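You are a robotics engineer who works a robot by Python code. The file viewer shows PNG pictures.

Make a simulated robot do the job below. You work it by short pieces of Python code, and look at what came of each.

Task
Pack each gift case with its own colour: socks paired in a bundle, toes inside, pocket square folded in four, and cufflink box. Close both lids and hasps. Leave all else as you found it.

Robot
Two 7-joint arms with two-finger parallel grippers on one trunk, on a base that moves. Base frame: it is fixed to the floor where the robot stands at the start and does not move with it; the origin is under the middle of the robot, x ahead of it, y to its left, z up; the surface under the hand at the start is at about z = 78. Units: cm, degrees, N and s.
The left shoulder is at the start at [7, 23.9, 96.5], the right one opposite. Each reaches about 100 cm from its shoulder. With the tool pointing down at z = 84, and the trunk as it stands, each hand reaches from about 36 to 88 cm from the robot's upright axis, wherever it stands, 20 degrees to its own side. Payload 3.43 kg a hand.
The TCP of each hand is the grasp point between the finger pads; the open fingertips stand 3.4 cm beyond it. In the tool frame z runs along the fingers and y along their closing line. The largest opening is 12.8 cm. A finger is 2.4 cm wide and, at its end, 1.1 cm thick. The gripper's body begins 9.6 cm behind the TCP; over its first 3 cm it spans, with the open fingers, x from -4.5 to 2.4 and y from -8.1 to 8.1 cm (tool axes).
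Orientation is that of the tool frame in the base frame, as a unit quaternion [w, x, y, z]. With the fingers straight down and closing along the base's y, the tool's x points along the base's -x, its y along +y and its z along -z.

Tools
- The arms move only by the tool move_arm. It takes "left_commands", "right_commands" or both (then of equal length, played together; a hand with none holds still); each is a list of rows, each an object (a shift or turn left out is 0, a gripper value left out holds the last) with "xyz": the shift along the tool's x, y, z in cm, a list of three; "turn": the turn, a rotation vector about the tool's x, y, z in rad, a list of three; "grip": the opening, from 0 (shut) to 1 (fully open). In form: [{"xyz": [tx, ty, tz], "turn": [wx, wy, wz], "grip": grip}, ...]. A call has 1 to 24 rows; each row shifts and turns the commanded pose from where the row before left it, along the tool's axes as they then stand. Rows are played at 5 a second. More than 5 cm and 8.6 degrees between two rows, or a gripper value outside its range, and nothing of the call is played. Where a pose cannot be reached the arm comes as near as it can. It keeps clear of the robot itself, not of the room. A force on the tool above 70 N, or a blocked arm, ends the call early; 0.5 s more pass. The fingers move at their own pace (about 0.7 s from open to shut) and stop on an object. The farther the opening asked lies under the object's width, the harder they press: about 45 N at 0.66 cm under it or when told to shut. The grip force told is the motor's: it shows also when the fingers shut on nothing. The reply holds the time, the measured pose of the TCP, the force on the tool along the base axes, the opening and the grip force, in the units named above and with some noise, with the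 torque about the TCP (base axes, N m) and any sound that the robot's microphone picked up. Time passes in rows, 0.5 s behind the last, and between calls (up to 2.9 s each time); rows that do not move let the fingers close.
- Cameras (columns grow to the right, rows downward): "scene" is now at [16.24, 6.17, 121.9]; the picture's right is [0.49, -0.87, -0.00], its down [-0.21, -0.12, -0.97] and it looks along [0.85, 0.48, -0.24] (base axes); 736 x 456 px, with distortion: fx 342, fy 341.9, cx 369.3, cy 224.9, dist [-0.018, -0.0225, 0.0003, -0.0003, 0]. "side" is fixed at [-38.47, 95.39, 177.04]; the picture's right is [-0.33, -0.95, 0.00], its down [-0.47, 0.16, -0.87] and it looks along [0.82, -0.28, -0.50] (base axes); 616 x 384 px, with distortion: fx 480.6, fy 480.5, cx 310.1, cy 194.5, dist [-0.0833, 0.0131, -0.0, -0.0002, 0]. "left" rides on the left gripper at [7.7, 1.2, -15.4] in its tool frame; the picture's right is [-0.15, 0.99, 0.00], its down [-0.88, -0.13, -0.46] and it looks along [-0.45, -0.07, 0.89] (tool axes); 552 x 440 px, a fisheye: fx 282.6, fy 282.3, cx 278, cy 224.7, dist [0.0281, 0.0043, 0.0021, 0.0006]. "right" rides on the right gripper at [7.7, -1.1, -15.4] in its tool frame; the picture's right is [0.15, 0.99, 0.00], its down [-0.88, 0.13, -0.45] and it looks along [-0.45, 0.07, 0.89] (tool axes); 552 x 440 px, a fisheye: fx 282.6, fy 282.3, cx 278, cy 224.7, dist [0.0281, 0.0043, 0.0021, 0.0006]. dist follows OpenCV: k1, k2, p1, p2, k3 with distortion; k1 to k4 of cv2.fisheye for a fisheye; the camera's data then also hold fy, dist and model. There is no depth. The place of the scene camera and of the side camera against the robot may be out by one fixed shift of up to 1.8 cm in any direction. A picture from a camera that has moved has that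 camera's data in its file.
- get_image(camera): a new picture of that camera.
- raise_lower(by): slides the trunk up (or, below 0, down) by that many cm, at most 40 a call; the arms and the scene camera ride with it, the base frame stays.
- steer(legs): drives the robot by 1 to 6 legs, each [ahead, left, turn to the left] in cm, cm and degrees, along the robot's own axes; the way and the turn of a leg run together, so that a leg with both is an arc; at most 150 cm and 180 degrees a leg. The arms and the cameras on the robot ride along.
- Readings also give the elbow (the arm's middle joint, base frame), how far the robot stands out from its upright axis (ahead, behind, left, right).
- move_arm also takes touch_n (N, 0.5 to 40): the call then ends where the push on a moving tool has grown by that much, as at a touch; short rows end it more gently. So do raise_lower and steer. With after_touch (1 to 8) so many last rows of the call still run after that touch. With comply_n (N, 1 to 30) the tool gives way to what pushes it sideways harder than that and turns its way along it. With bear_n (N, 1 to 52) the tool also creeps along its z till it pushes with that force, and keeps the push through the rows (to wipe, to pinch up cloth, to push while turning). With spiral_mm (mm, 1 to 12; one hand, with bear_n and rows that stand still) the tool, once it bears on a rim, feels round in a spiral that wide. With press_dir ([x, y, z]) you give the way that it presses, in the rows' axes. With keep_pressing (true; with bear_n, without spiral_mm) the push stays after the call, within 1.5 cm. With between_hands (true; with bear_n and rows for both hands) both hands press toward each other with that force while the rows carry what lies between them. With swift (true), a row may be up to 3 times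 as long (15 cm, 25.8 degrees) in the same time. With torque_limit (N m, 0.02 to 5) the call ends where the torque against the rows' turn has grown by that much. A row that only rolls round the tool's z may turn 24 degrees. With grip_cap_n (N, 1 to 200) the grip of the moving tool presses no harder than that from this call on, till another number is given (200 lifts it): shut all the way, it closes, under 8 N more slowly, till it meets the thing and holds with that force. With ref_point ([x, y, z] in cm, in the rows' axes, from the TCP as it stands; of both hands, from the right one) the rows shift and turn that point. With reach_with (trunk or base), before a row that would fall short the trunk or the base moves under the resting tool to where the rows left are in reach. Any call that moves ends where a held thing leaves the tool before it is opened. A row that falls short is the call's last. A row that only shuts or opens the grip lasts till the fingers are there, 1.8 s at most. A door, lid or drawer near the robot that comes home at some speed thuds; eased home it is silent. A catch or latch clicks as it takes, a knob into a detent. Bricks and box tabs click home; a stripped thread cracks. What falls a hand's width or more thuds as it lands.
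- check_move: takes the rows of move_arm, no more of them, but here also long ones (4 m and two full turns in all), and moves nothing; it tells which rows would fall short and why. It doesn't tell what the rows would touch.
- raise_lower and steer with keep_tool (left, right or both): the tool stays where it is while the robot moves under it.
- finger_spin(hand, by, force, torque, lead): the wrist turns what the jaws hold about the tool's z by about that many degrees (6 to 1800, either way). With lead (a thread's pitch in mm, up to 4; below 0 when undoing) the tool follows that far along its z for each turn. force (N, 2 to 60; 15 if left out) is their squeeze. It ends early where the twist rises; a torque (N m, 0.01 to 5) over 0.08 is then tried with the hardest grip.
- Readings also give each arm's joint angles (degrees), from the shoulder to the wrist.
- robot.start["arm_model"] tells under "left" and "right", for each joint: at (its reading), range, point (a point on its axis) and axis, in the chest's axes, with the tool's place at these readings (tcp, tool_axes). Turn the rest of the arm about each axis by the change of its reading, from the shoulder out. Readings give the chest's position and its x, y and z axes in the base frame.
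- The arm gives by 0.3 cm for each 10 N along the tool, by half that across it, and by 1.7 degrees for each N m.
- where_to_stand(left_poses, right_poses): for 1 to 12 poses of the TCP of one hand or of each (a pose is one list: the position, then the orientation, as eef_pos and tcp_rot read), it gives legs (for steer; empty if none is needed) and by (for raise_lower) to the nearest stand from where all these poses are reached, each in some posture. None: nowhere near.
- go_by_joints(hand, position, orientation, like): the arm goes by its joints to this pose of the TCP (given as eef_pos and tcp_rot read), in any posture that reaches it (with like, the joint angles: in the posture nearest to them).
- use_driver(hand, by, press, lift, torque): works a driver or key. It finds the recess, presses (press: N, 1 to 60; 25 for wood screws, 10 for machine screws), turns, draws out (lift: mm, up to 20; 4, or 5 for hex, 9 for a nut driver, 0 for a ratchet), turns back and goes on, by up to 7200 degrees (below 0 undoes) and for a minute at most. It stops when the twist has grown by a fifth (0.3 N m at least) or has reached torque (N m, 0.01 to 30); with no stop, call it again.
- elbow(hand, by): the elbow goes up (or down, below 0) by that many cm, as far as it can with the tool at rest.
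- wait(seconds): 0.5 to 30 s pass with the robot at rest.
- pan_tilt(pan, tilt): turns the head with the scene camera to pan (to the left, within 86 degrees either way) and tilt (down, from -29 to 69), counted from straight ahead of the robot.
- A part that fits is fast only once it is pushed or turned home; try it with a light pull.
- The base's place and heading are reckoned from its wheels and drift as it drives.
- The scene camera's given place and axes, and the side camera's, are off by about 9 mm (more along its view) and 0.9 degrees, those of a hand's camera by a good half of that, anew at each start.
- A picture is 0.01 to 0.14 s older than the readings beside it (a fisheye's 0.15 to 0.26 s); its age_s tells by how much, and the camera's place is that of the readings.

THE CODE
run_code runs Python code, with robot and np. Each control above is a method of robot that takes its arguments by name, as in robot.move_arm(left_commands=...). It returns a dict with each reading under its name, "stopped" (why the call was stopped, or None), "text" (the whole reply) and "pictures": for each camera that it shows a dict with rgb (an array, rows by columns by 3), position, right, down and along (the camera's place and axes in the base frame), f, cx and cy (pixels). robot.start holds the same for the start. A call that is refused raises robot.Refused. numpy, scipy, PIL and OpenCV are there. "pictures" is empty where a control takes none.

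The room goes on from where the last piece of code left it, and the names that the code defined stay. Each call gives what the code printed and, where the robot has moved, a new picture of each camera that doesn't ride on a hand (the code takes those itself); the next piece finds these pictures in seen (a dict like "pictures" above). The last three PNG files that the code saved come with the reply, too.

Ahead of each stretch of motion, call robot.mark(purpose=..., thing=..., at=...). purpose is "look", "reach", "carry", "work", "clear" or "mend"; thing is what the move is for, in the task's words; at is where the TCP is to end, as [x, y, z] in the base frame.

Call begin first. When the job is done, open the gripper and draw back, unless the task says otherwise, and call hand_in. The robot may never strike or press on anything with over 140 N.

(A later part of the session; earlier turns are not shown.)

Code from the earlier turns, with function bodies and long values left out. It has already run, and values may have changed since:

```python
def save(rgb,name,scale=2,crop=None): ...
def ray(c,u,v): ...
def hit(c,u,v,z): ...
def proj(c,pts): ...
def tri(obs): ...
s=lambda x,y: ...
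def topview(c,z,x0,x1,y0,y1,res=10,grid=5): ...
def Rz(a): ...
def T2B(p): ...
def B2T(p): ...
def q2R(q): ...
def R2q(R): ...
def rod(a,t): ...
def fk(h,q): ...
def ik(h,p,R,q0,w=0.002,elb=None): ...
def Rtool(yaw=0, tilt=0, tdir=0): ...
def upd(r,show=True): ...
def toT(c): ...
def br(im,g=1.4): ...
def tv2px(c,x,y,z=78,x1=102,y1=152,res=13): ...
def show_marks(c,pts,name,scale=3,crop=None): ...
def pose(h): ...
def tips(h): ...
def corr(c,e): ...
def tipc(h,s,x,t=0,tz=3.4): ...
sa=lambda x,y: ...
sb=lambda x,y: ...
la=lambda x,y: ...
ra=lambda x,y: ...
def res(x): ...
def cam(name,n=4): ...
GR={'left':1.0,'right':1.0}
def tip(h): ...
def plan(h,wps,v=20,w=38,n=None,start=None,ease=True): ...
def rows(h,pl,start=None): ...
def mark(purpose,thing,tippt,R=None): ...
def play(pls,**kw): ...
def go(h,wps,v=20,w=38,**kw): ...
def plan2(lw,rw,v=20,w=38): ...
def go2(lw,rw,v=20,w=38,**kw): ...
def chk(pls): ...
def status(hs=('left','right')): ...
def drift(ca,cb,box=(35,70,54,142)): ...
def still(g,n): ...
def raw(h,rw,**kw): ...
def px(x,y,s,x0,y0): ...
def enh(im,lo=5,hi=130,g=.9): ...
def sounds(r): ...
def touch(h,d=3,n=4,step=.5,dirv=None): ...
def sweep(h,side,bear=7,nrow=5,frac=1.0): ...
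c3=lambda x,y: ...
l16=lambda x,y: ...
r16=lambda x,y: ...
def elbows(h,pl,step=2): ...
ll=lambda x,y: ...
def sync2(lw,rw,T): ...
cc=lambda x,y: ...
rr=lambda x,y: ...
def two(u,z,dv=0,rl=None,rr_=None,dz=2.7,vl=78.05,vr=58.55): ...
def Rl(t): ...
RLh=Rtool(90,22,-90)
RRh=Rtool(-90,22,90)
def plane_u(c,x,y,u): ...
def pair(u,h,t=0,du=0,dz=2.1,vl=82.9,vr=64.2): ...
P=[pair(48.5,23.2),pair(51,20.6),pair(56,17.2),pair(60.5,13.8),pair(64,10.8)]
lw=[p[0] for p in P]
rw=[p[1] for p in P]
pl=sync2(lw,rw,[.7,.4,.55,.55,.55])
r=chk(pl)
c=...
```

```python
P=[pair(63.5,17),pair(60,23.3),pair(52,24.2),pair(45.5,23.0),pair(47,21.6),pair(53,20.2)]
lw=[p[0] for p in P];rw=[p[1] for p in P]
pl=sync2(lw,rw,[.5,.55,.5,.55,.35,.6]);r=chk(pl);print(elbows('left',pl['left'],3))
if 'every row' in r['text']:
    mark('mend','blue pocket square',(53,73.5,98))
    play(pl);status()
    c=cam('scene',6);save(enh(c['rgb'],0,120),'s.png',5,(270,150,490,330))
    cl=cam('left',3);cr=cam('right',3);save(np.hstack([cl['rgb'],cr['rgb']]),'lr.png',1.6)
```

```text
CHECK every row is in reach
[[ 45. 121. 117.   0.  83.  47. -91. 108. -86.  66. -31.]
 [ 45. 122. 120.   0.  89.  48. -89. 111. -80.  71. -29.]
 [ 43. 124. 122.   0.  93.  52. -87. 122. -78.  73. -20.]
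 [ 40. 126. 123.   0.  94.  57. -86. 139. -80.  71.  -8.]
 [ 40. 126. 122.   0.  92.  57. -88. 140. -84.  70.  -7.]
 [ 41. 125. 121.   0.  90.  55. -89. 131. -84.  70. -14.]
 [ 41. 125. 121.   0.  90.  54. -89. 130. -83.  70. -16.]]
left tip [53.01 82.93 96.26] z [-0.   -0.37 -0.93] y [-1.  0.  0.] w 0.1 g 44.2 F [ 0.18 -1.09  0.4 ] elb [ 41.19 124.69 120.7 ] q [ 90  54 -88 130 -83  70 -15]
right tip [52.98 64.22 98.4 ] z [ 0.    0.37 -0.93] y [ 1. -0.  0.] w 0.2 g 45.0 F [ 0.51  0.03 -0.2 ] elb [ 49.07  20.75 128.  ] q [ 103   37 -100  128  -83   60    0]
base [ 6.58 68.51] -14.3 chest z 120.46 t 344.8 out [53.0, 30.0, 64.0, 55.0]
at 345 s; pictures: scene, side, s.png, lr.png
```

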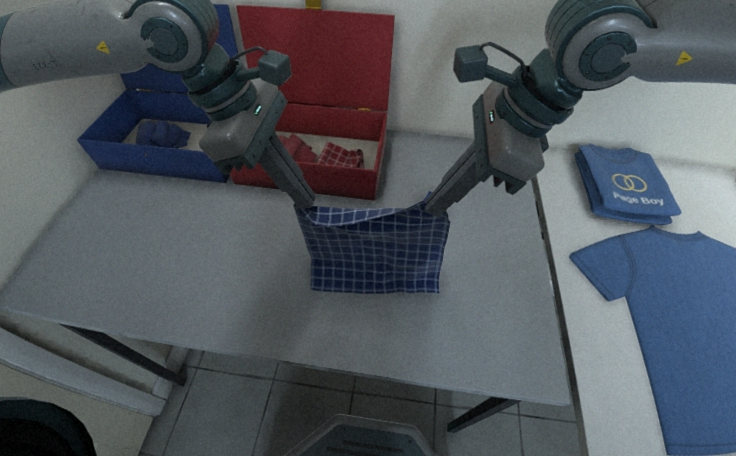

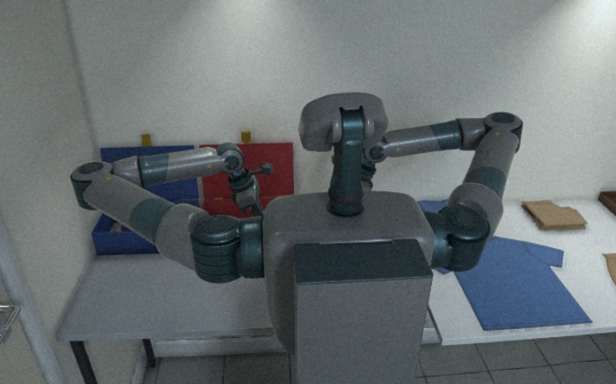

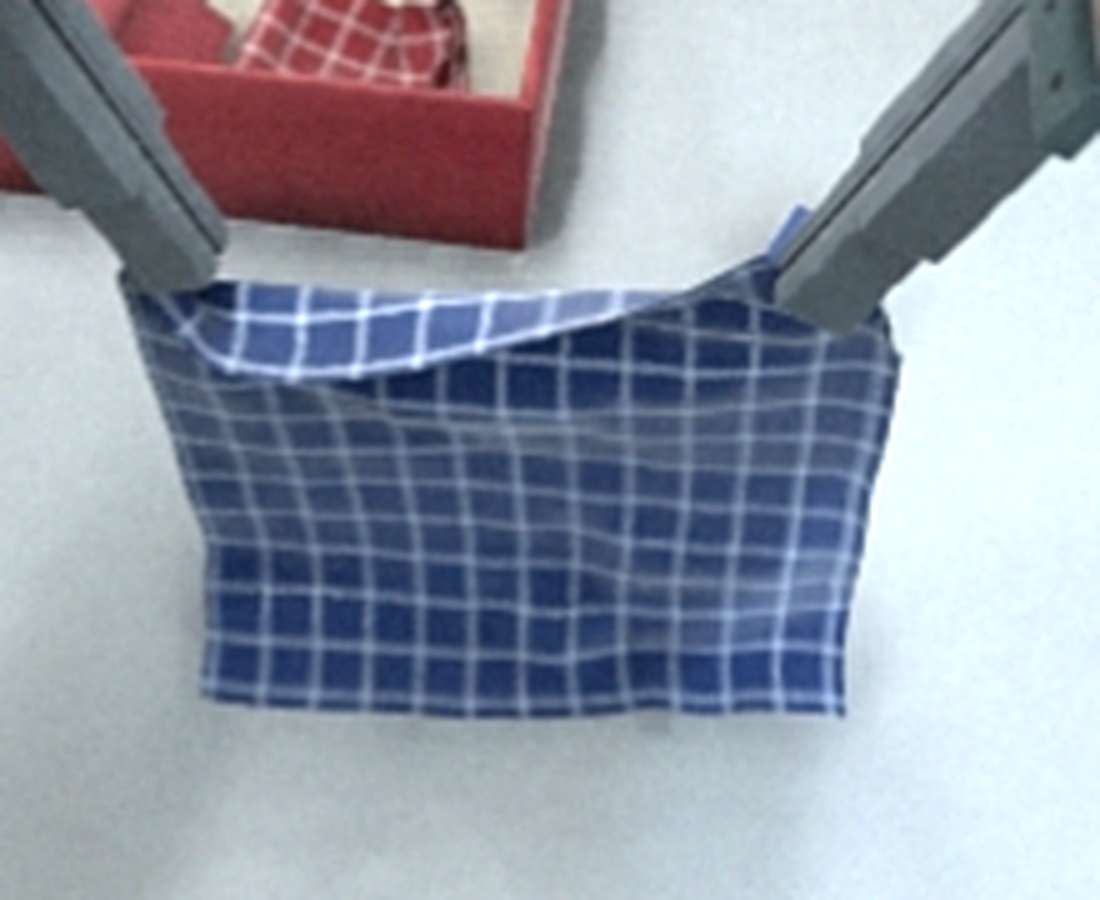

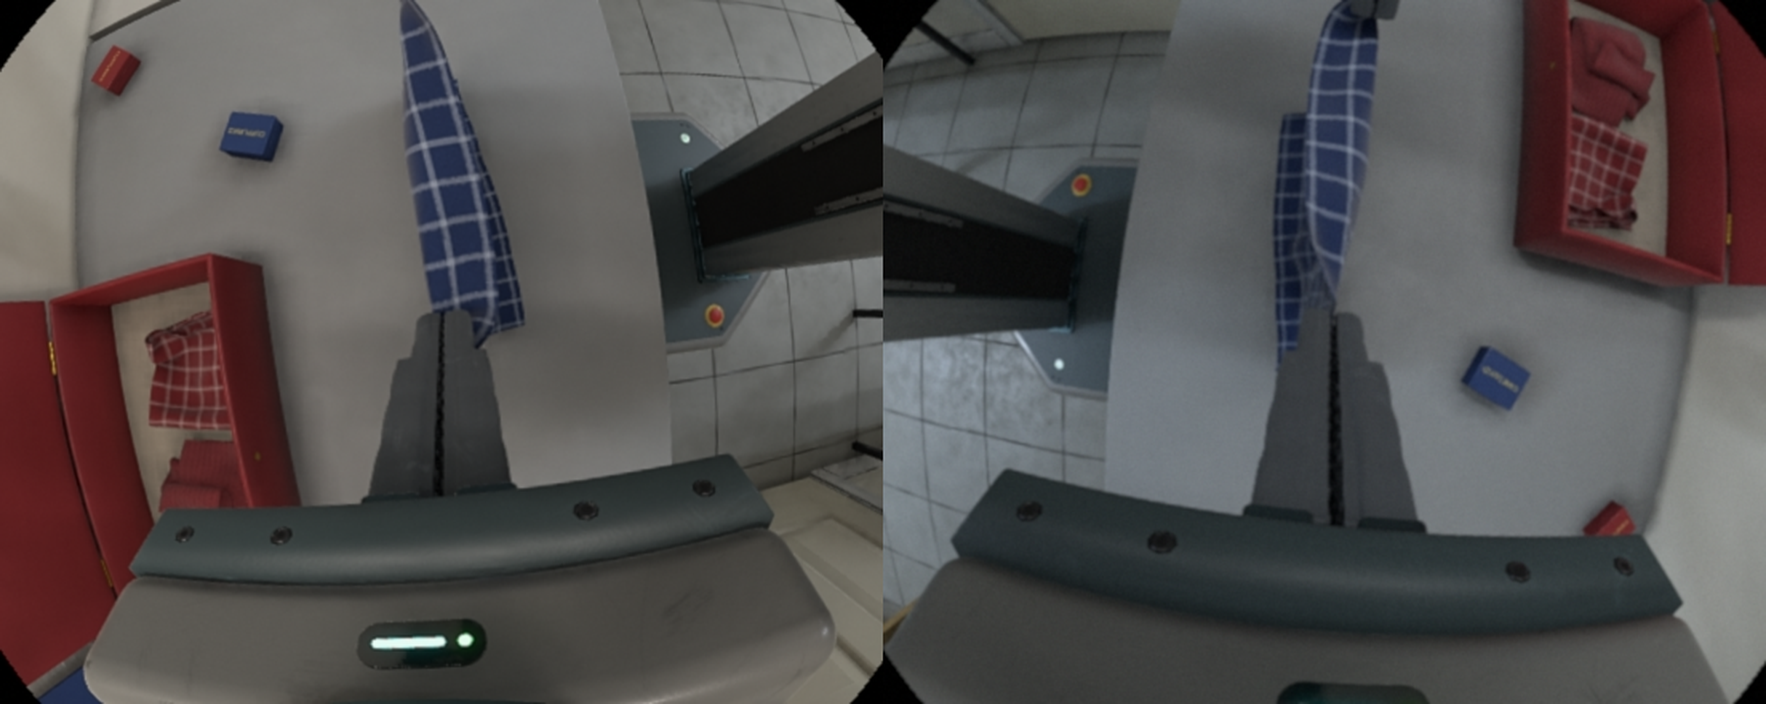

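```python
P=[pair(57.5,17.3),pair(61.3,13.9),pair(63.2,11.3),pair(61,9.8,8,du=.3,dz=2.0),pair(57.5,8.2,18,du=.8,dz=1.7)]
lw=[p[0] for p in P];rw=[p[1] for p in P]
pl=sync2(lw,rw,[.55,.55,.45,.45,.55]);r=chk(pl);print(elbows('left',pl['left'],3))
if 'every row' in r['text']:
    mark('work','blue pocket square',(53,73.5,79.6))
    play(pl);status()
    c=cam('scene',6);save(enh(c['rgb'],0,120),'s.png',5,(270,150,490,330));save(enh(topview(c,78.3,44,70,56,92,26,5),0,150),'top.png',1)
    cl=cam('left',3);cr=cam('right',3);save(np.hstack([cl['rgb'],cr['rgb']]),'lr.png',1.6)
```

```text
CHECK every row is in reach
[[  42.  124.  120.    0.   89.   53.  -89.  128.  -83.   70.  -17.]
 [  43.  123.  119.    0.   86.   51.  -90.  119.  -85.   68.  -24.]
 [  44.  121.  117.    0.   83.   48.  -91.  111.  -86.   66.  -29.]
 [  43.  123.  115.    0.   80.   50.  -93.  117.  -97.   61.  -25.]
 [  40.  125.  113.    0.   74.   54.  -92.  129. -117.   59.  -14.]
 [  40.  125.  113.    0.   74.   54.  -92.  130. -120.   59.  -12.]]
left tip [58.35 82.83 84.79] z [ 0.29 -0.38 -0.88] y [-0.95 -0.   -0.31] w 0.1 g 44.7 F [ 0.64 -1.28  0.9 ] elb [ 40.13 124.82 113.5 ] q [  76   54  -94  131 -121   58  -11]
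right tip [57.55 64.24 86.38] z [ 0.29  0.38 -0.88] y [ 0.95 -0.    0.31] w 0.2 g 45.4 F [ 1.21  0.11 -1.1 ] elb [ 50.01  21.09 118.5 ] q [  88   37 -107  131 -126   58   12]
base [ 6.58 68.51] -14.3 chest z 120.53 t 348.6 out [55.0, 30.0, 64.0, 55.0]
at 349 s; pictures: scene, side, s.png, top.png, lr.png
```

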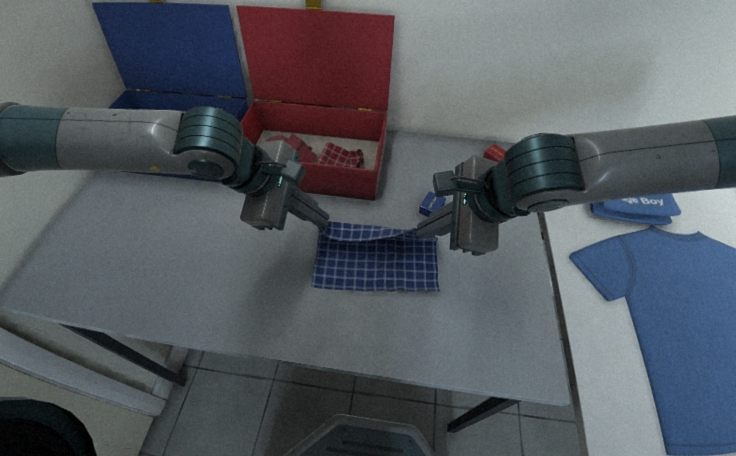

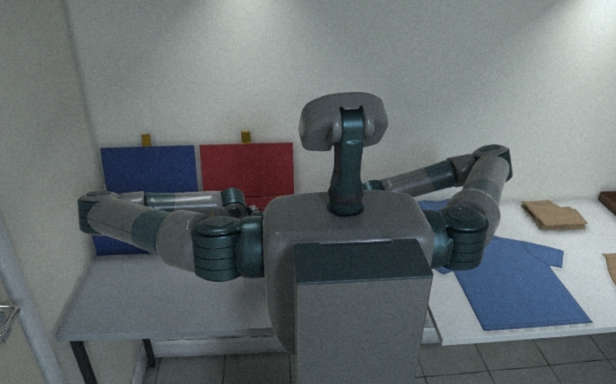

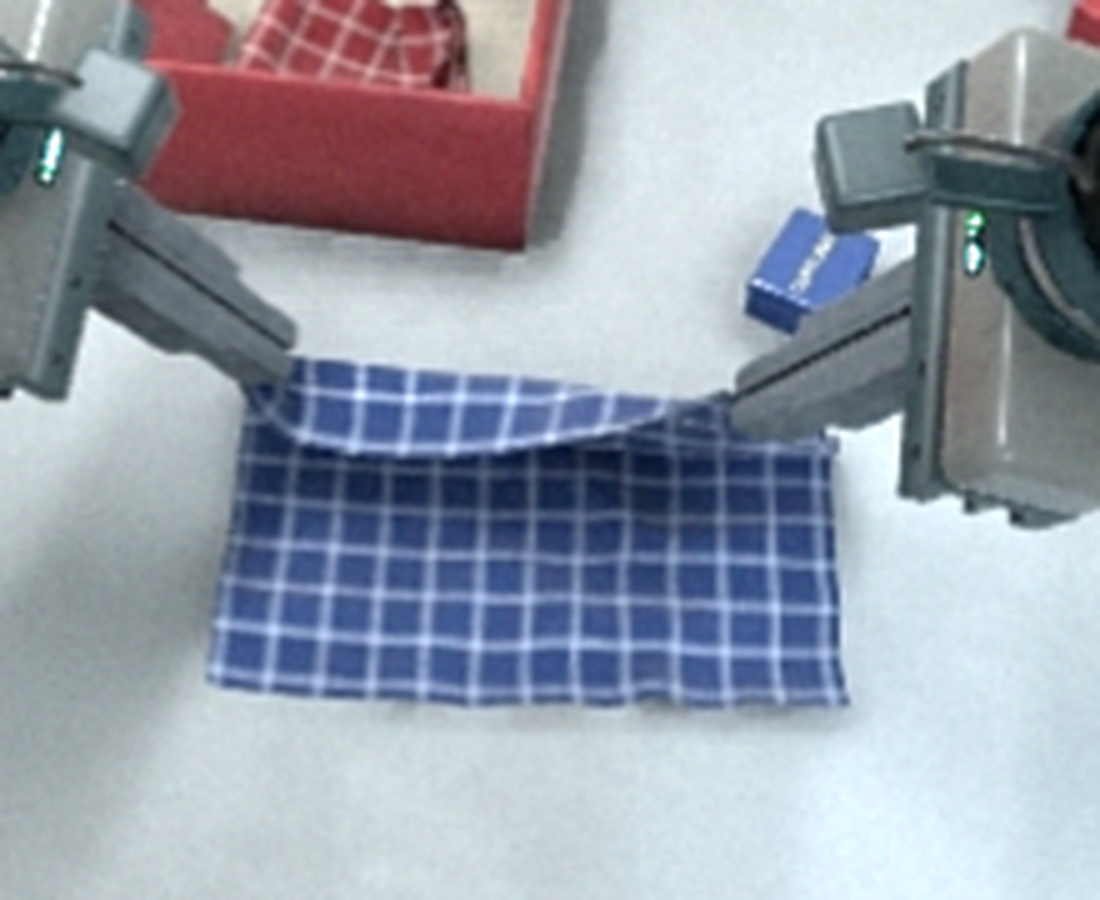

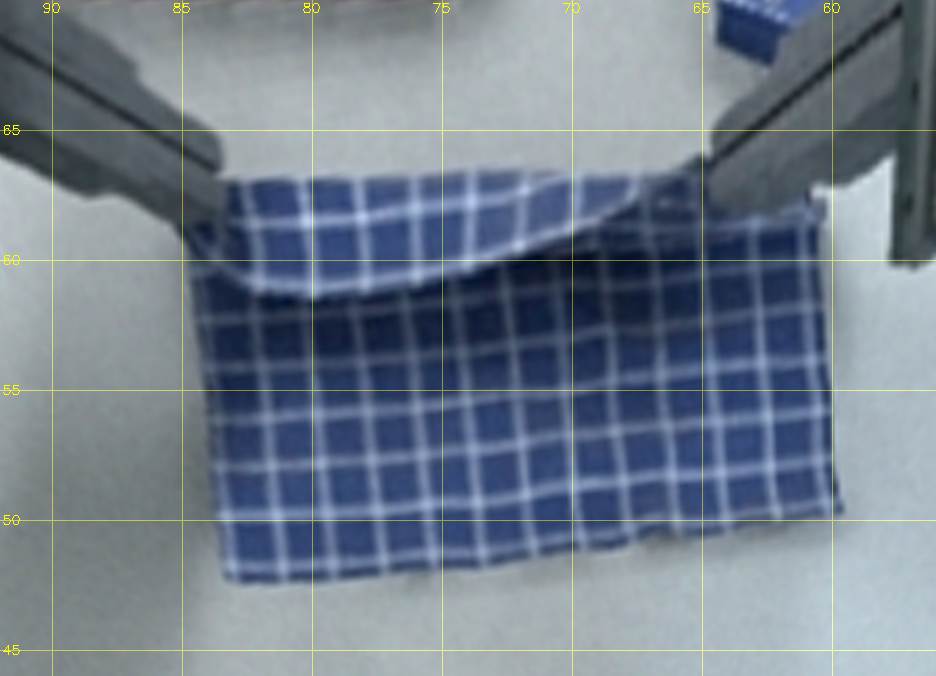

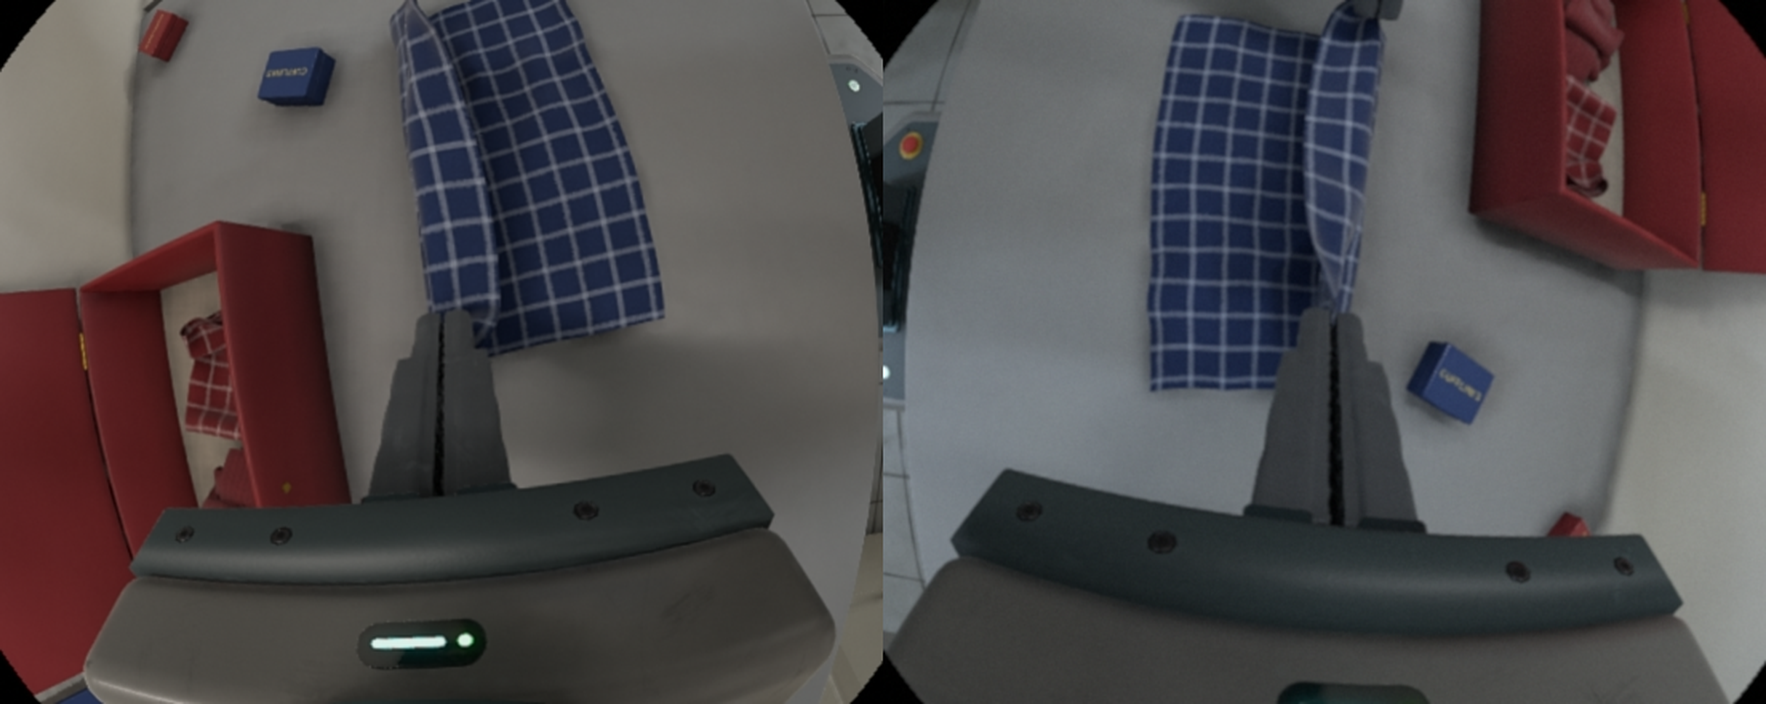

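```python
def Rf(R,t,yaw=0): return Rz(np.radians(yaw))@rod(np.array([0,-1.,0]),np.radians(t))@R
lw=[((54.8,82.2,83.6),Rf(RLh,23,2)),((51.9,81.5,81.0),Rf(RLh,26,4))]
rw=[((54.8,63.4,84.5),Rf(RRh,23,2)),((52.6,62.7,81.3),Rf(RRh,27,4))]
pl=sync2(lw,rw,[.5,.6]);r=chk(pl);print(elbows('left',pl['left'],3))
if 'every row' in r['text']:
    play(pl);status()
    c=cam('scene',6);save(enh(c['rgb'],0,120),'s.png',5,(270,170,490,330))
    cl=cam('left',3);cr=cam('right',3);save(np.hstack([cl['rgb'],cr['rgb']]),'lr.png',1.6)
```

```text
CHECK every row is in reach
[[  40.  125.  113.    0.   74.   54.  -95.  132. -124.   59.   -9.]
 [  39.  125.  110.    0.   67.   54.  -95.  141. -141.   64.    2.]
 [  38.  124.  107.    0.   62.   53.  -95.  143. -151.   68.    6.]
 [  38.  124.  107.    0.   62.   53.  -95.  143. -151.   68.    6.]]
left tip [51.9  81.52 80.97] z [ 0.43 -0.34 -0.84] y [-0.9  -0.06 -0.44] w 0.1 g 45.2 F [ 0.98 -0.99  1.1 ] elb [ 38.41 124.27 107.3 ] q [  63   53  -97  144 -151   68    7]
right tip [52.56 62.7  81.35] z [ 0.4   0.4  -0.82] y [0.89 0.06 0.46] w 0.2 g 44.9 F [ 1.77  0.35 -1.3 ] elb [ 47.77  19.38 111.5 ] q [  77   39 -112  140 -153   65   17]
base [ 6.58 68.51] -14.3 chest z 120.4 t 350.5 out [49.0, 30.0, 64.0, 57.0]
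at 351 s; pictures: scene, side, s.png, lr.png
```

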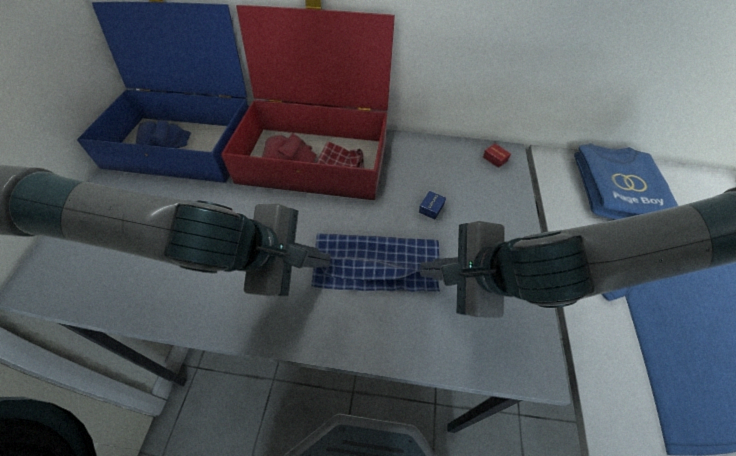

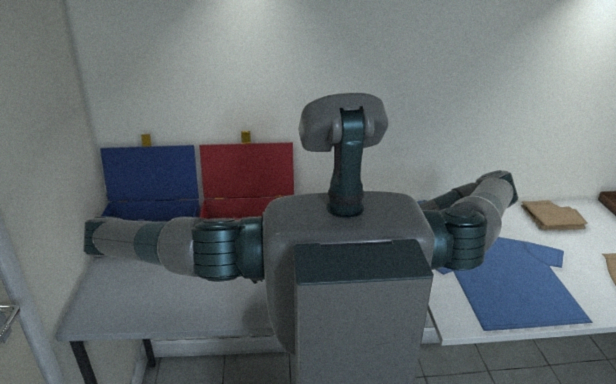

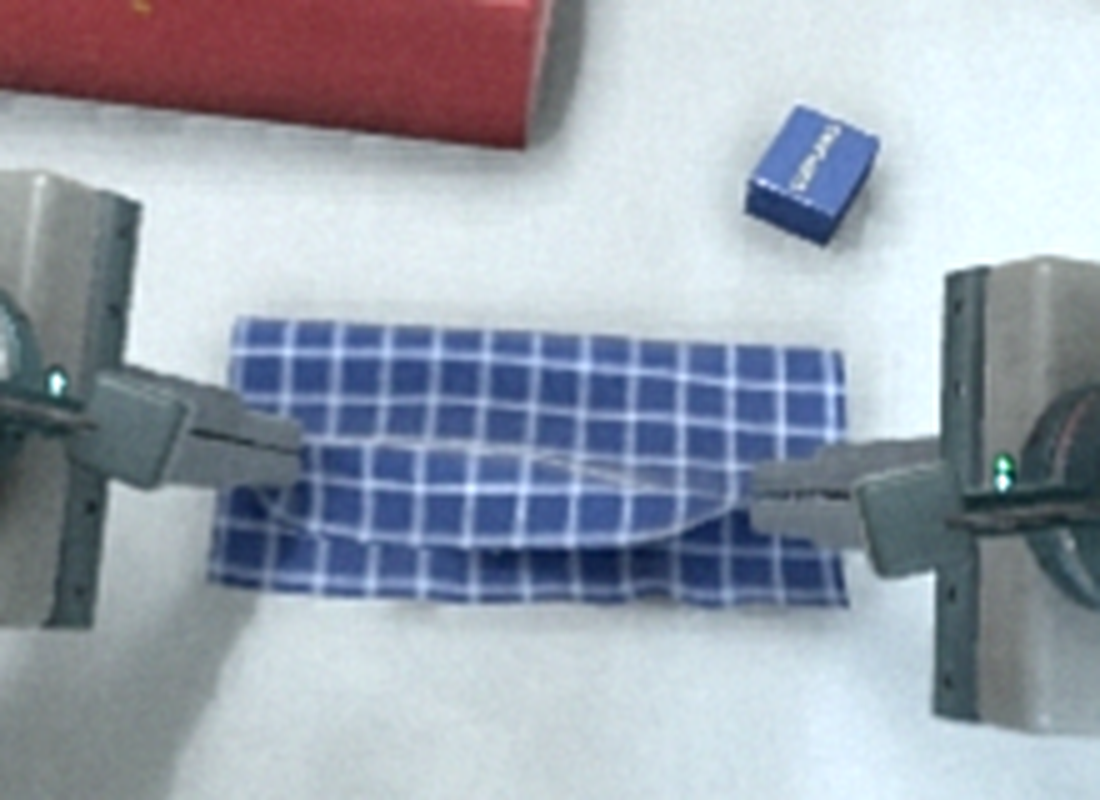

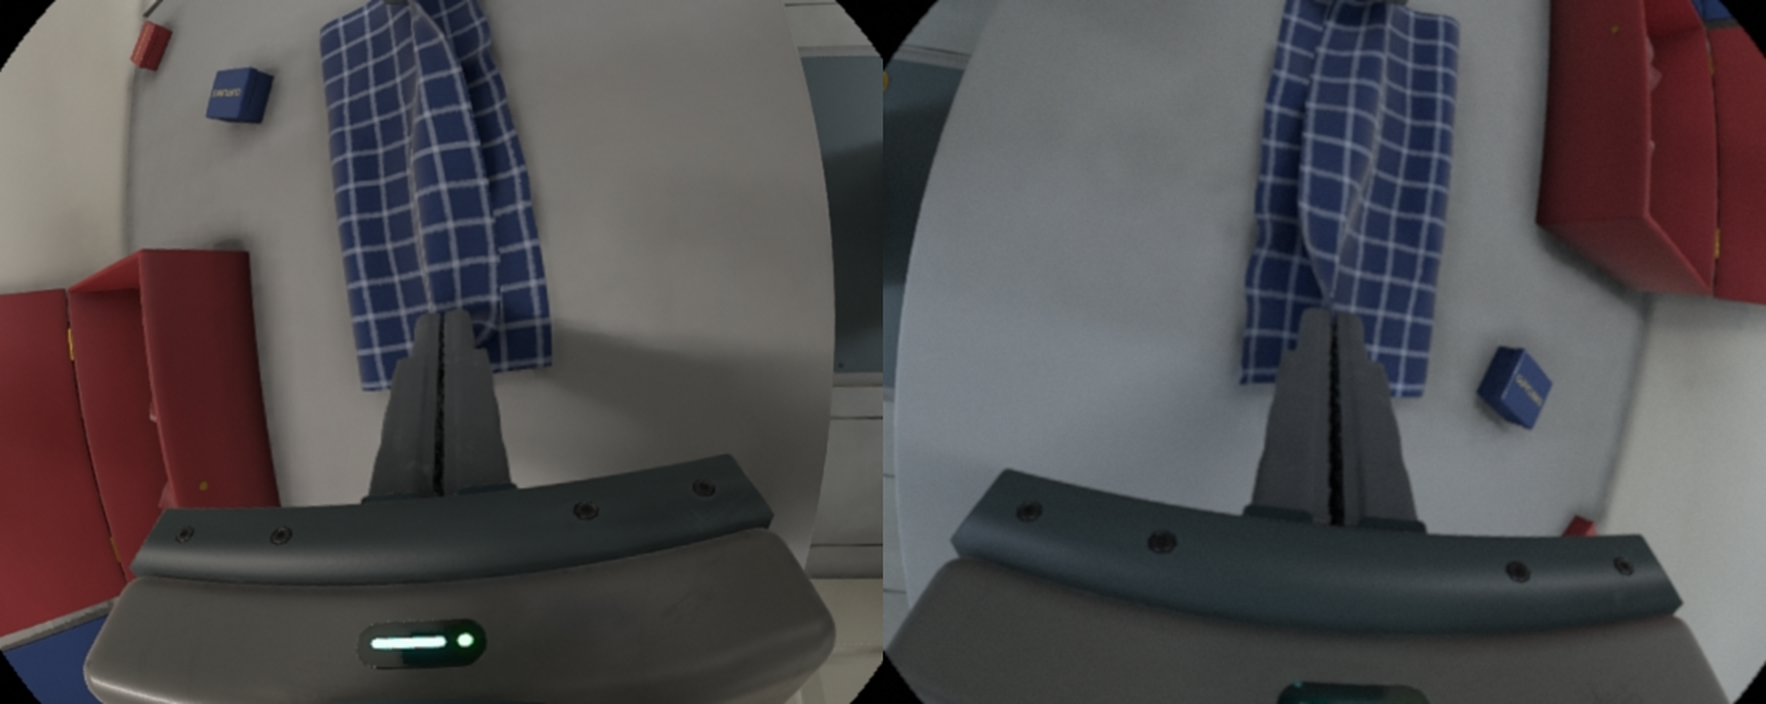

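```python
c=cam('scene',8)
save(enh(topview(c,78.6,44,66,55,89,28,5),0,150),'top.png',1)
save(np.vstack([enh(topview(k,78.6,45,65,55,89,26,5),0,170) for k in (cl,cr)]),'top2.png',1)
```

```text
at 351 s; pictures: top.png, top2.png
```

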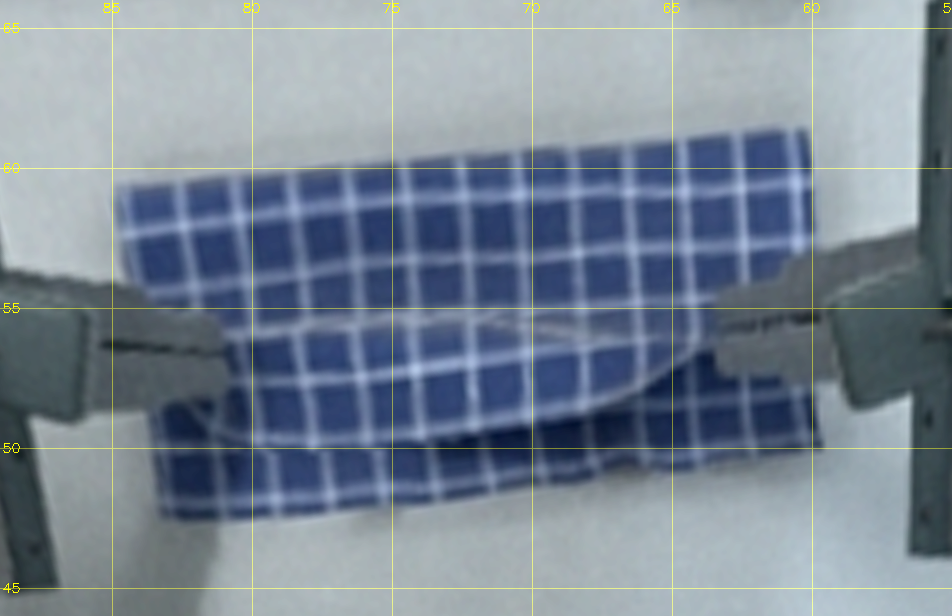

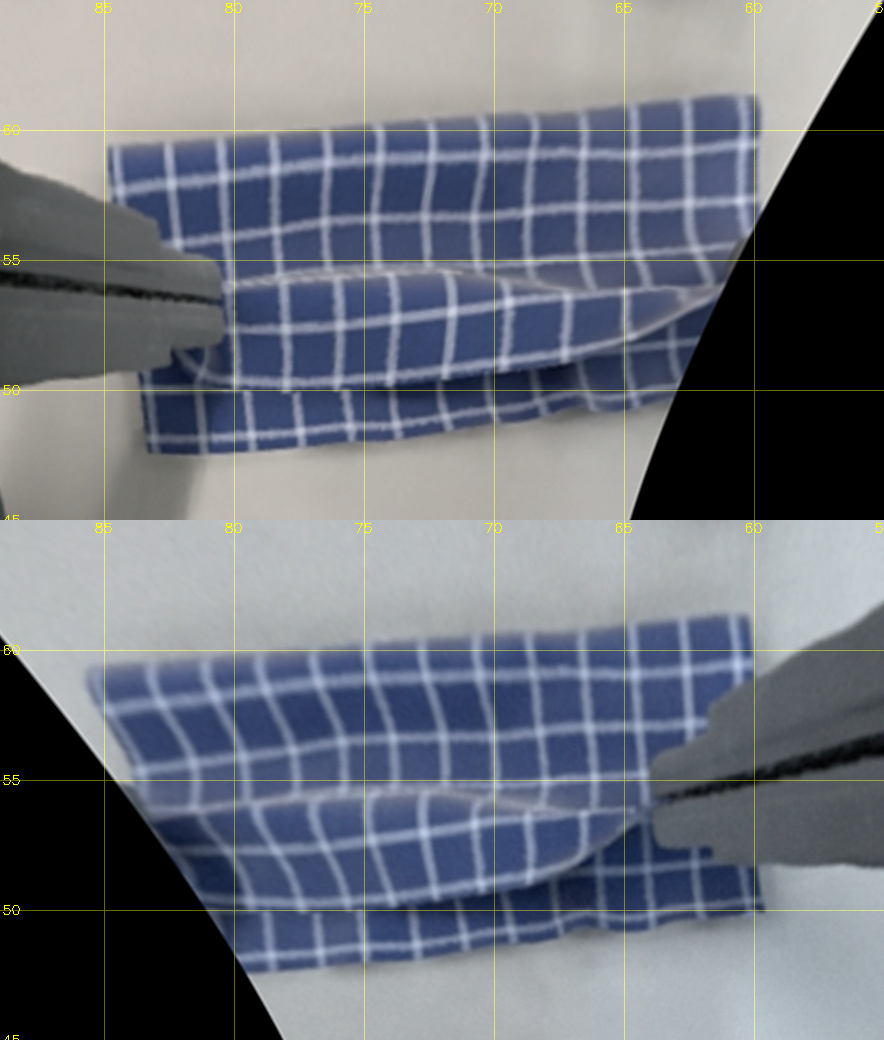

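```python
lw=[((50.8,81.4,79.6),Rf(RLh,25,5))];rw=[((51.7,62.5,79.6),Rf(RRh,27,5))]
pl=sync2(lw,rw,[.6]);r=chk(pl)
if 'every row' in r['text']:
    play(pl)
    mark('clear','blue pocket square',(50,73,86))
    upd(robot.move_arm(left_commands=[{'xyz':[0,-.3,0],'grip':.08},{'xyz':[0,-.3,0],'grip':.15},{'grip':.15},{'grip':.15}],right_commands=[{'xyz':[0,.3,0],'grip':.08},{'xyz':[0,.3,0],'grip':.15},{'grip':.15},{'grip':.15}]))
    GR['left']=GR['right']=.15;status()
    c=cam('scene',6);save(enh(c['rgb'],0,120),'s.png',5,(270,170,490,330))
    cl=cam('left',3);cr=cam('right',3);save(np.hstack([cl['rgb'][90:330,150:400],cr['rgb'][90:330,150:400]]),'lr.png',3)
```

```text
CHECK every row is in reach
left tip [51.33 81.43 79.79] z [ 0.42 -0.34 -0.84] y [-0.9  -0.08 -0.42] w 1.9 g 0.1 F [ 0.42 -0.82  0.6 ] elb [ 38.02 124.17 106.4 ] q [  61   53  -97  143 -152   68    8]
right tip [52.29 62.5  79.87] z [ 0.39  0.41 -0.83] y [0.89 0.08 0.45] w 1.9 g 0.1 F [ 1.41  0.16 -1.6 ] elb [ 47.5   19.21 110.9 ] q [  76   40 -113  139 -155   63   16]
base [ 6.58 68.51] -14.3 chest z 120.52 t 353.0 out [49.0, 30.0, 63.0, 57.0]
at 353 s; pictures: scene, side, s.png, lr.png
```

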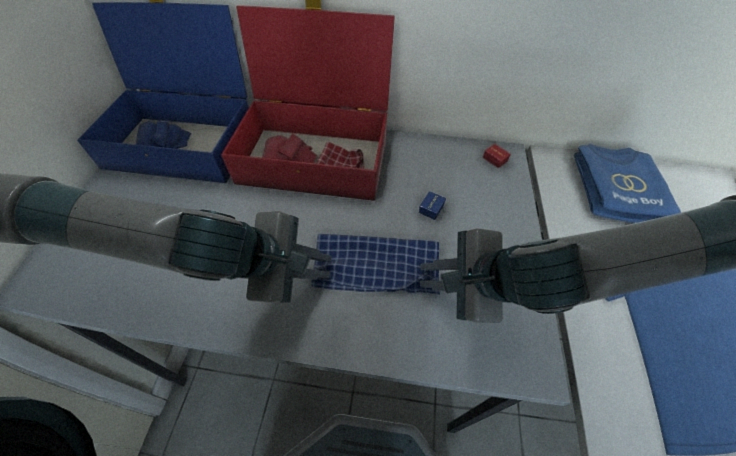

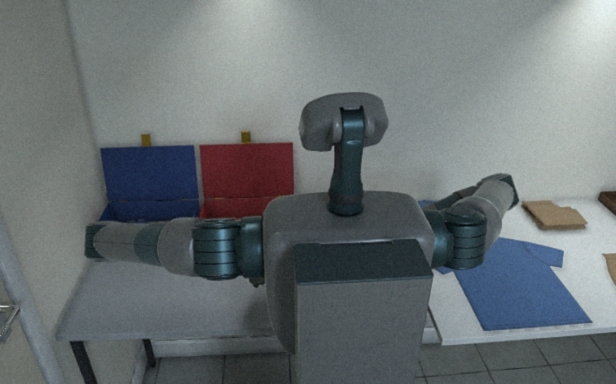

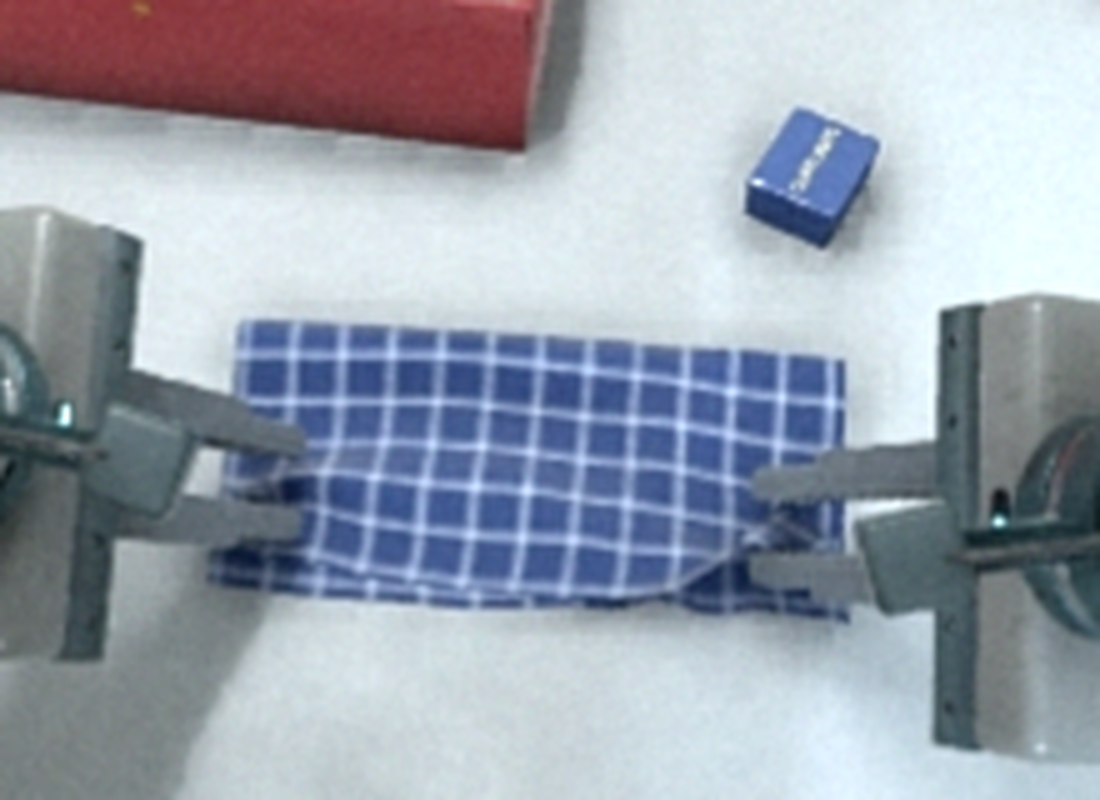

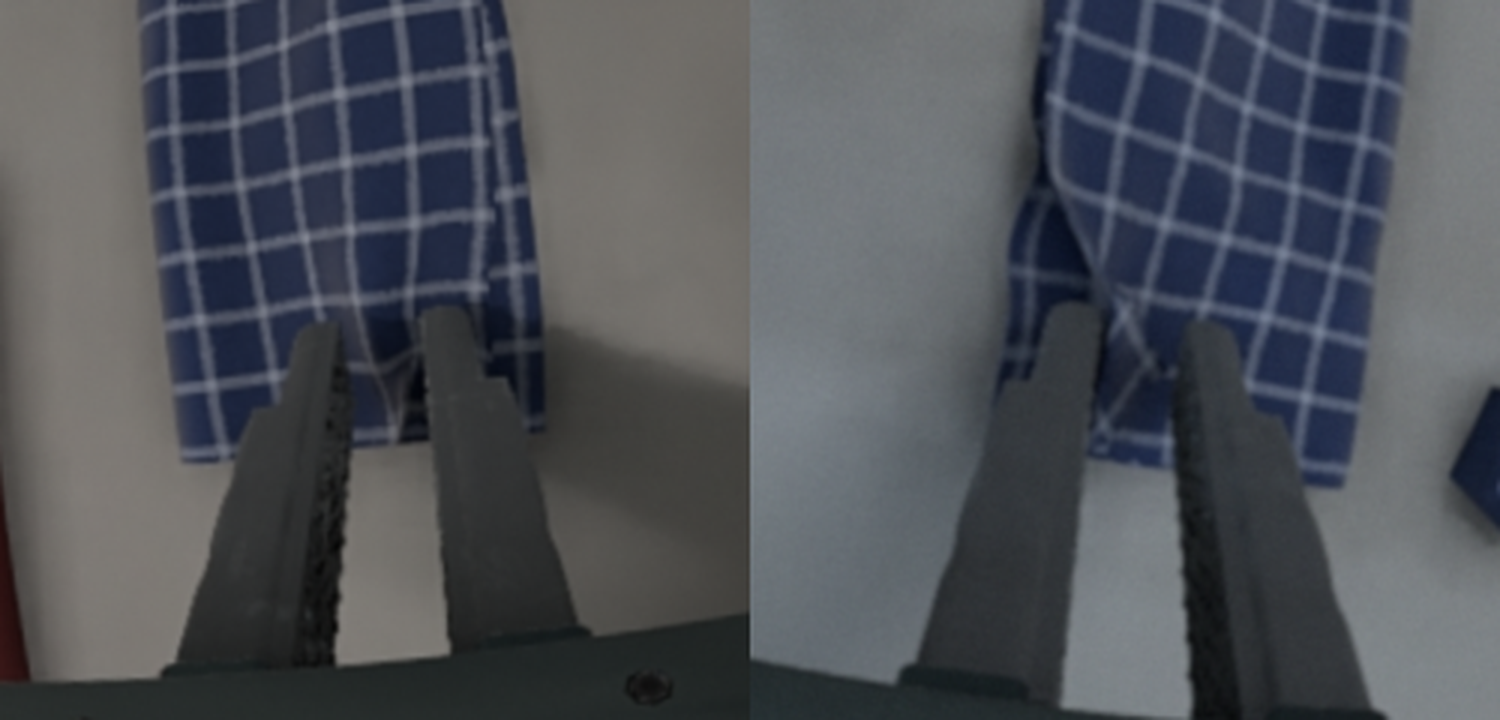

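```python
pL,RL=tip('left');pR,RR=tip('right')
lw=[(pL+[-.3,.3,1.0],Rf(RLh,22,6),2.0),(pL+[-1.2,1.2,3.5],Rf(RLh,14,10),2.4),((51,83.3,86.5),Rtool(125,14,-70),3),((52.5,83.8,86.5),Rtool(160,8,-80),3.2),((53.2,83.5,85),Rtool(186,4,-84),3.2)]
rw=[(pR+[-1.4,-1.1,.1],Rf(RRh,20,5),1.9),(pR+[-4,-3.2,0],Rf(RRh,10,5),1.9),((51,54,87),Rtool(-80,14,80),3.5),((66,48,93),Rtool(-62,12,0),6),((80,47,92),Rtool(-48,18,-45),7.5)]
pl=sync2(lw,rw,[.45,.55,.9,1.0,.9]);r=chk(pl);print(len(pl['left']));print(elbows('left',pl['left'],3));print(elbows('right',pl['right'],3))
if 'every row' in r['text']:
    play(pl);status()
    c=cam('scene',6);cl=cam('left',4);cr=cam('right',4)
    save(np.vstack([enh(topview(k,78.5,44,64,55,89,26,5),0,170) for k in (c,cl)]),'top.png',1);save(np.hstack([cl['rgb'],cr['rgb']]),'lr.png',1.6)
```

```text
CHECK every row is in reach
20
[[  38.  124.  107.    0.   61.   53.  -96.  142. -151.   67.    8.]
 [  39.  125.  109.    0.   66.   54.  -95.  143. -139.   68.    9.]
 [  40.  124.  112.    0.   71.   53.  -90.  141. -122.   72.   18.]
 [  43.  123.  113.    0.   75.   50.  -87.  135. -106.   77.   31.]
 [  44.  121.  113.    0.   75.   47.  -86.  132. -104.   82.   51.]
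 [  45.  120.  113.    0.   75.   45.  -85.  129. -102.   85.   70.]
 [  46.  119.  112.    0.   74.   43.  -86.  127. -103.   87.   87.]
 [  46.  118.  112.    0.   74.   42.  -86.  127. -103.   88.   89.]]
[[  48.   19.  111.    0.   77.   40. -113.  138. -152.   61.   16.]
 [  47.   18.  114.    0.   81.   42. -115.  138. -137.   56.   12.]
 [  47.   17.  118.    0.   88.   44. -116.  136. -121.   54.    3.]
 [  46.   16.  124.    0.   98.   45. -114.  134. -101.   60.  -11.]
 [  46.   17.  128.    0.  105.   44. -114.  124.  -95.   67.  -31.]
 [  49.   21.  129.    0.  106.   37. -115.  108.  -95.   71.  -51.]
 [  53.   28.  129.    0.  104.   27. -117.   88.  -94.   74.  -69.]
 [  53.   29.  128.    0.  103.   25. -117.   85.  -94.   74.  -72.]]
left tip [53.18 83.49 85.05] z [ 0.01 -0.07 -1.  ] y [ 0.1  -0.99  0.07] w 3.06 g 0.0 F [-0.17  0.27 -0.5 ] elb [ 45.88 118.56 111.7 ] q [  74   42  -86  128 -103   88   90]
right tip [79.97 47.07 91.93] z [ 0.22 -0.22 -0.95] y [0.74 0.67 0.01] w 7.34 g 0.0 F [-0.74  1.67 -2.2 ] elb [ 52.91  29.07 129.9 ] q [ 106   24 -121   86  -92   71  -71]
base [ 6.58 68.51] -14.3 chest z 120.52 t 357.5 out [78.0, 30.0, 58.0, 48.0]
at 358 s; pictures: scene, side, top.png, lr.png
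```

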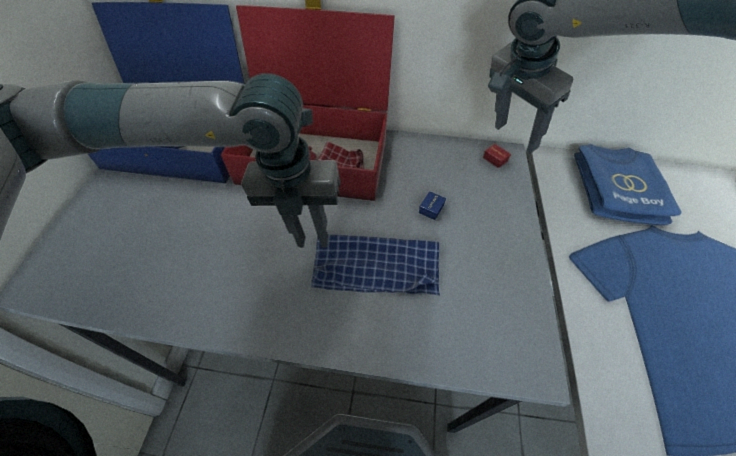

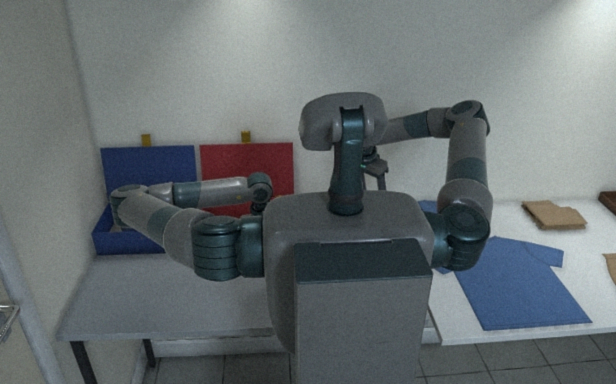

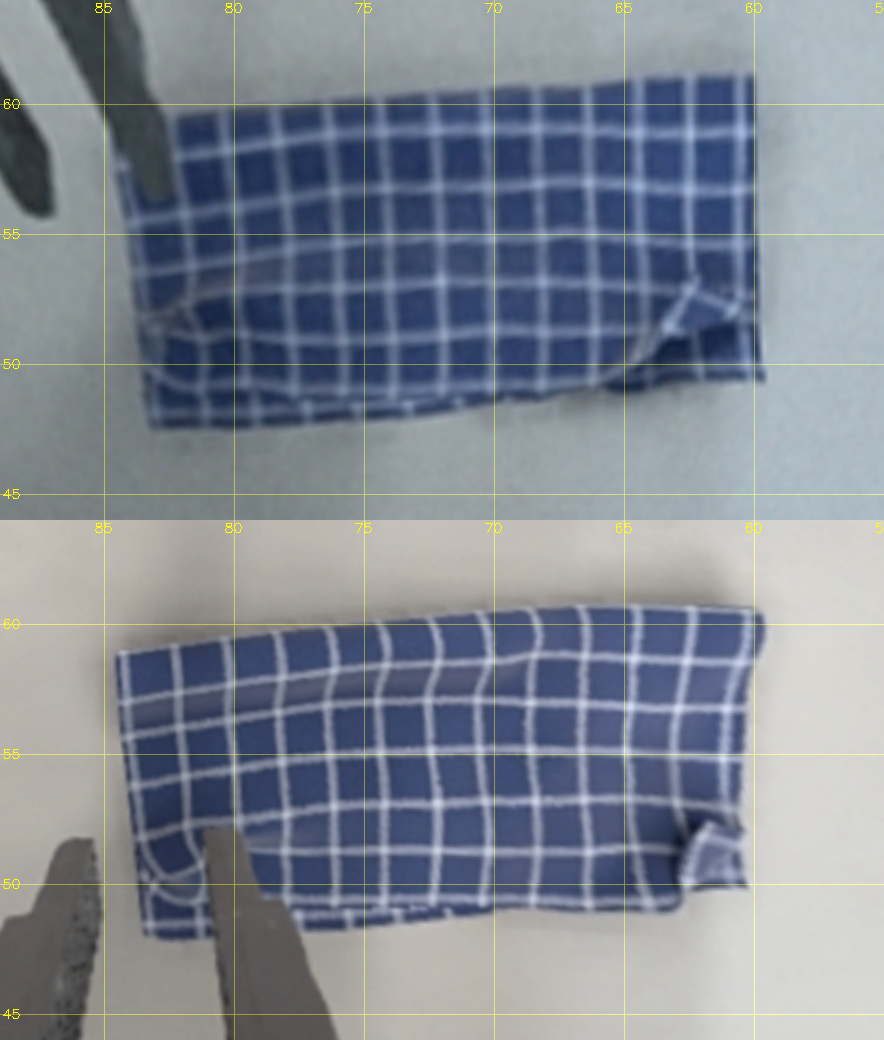

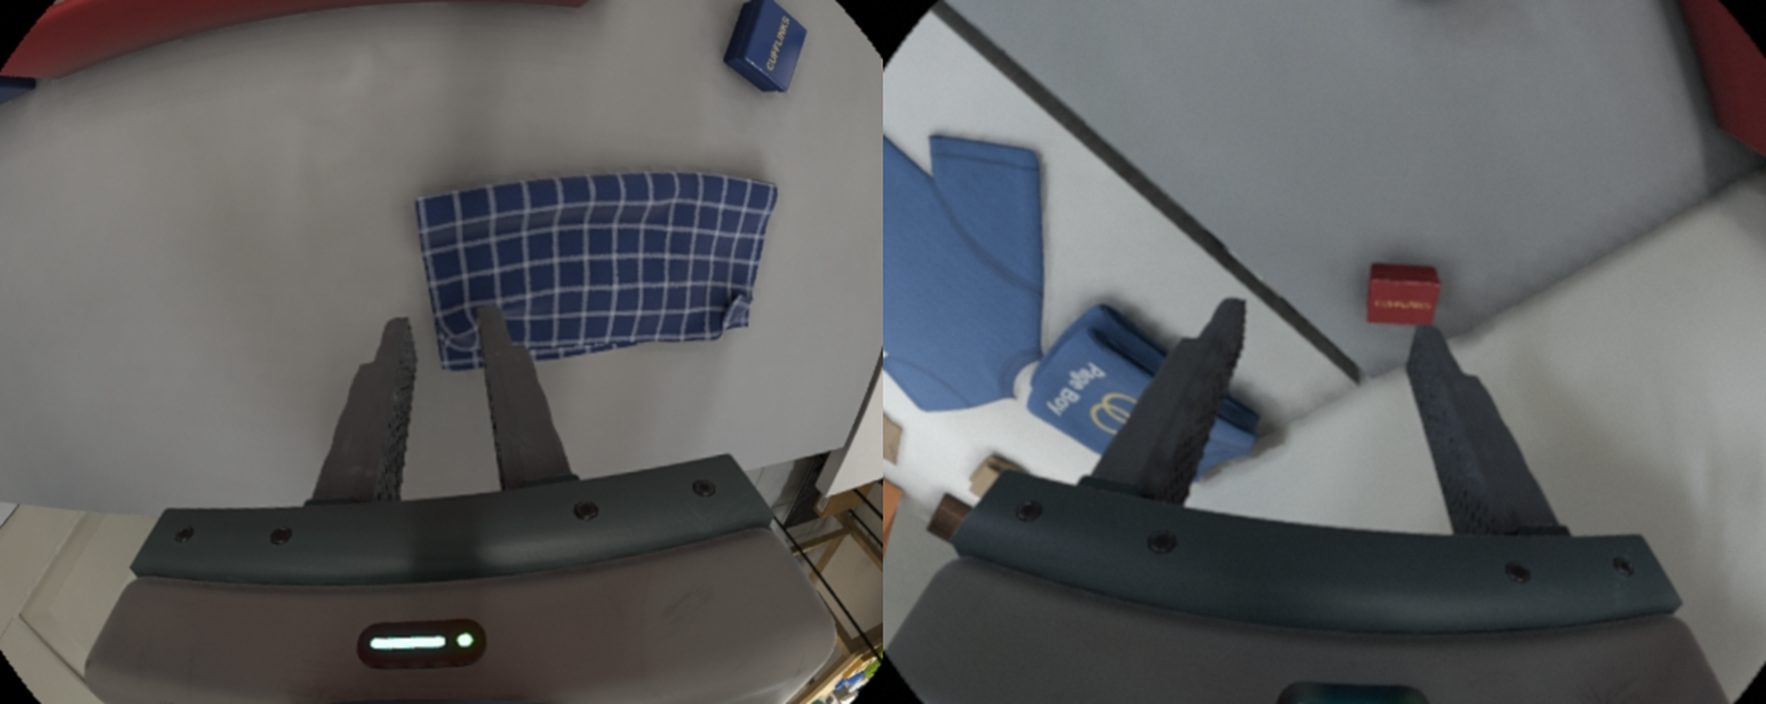

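```python
a=proj(c,np.array([[53.3,62.2,78.5]]))[0];b=proj(cl,np.array([[52.3,61.7,78.5]]))[0]
print(tri([(c,*a),(cl,*b)]))
c=cam('scene',10);cl=cam('left',8)
save(np.hstack([enh(c['rgb'],0,120)[262:302,402:446],enh(cl['rgb'],0,170)[175:215,436:480]]),'z.png',16)
```

```text
(array([52.68, 62.4 , 79.44]), [0.1144716409734754, 0.11447164097345457])
at 358 s; pictures: z.png
```

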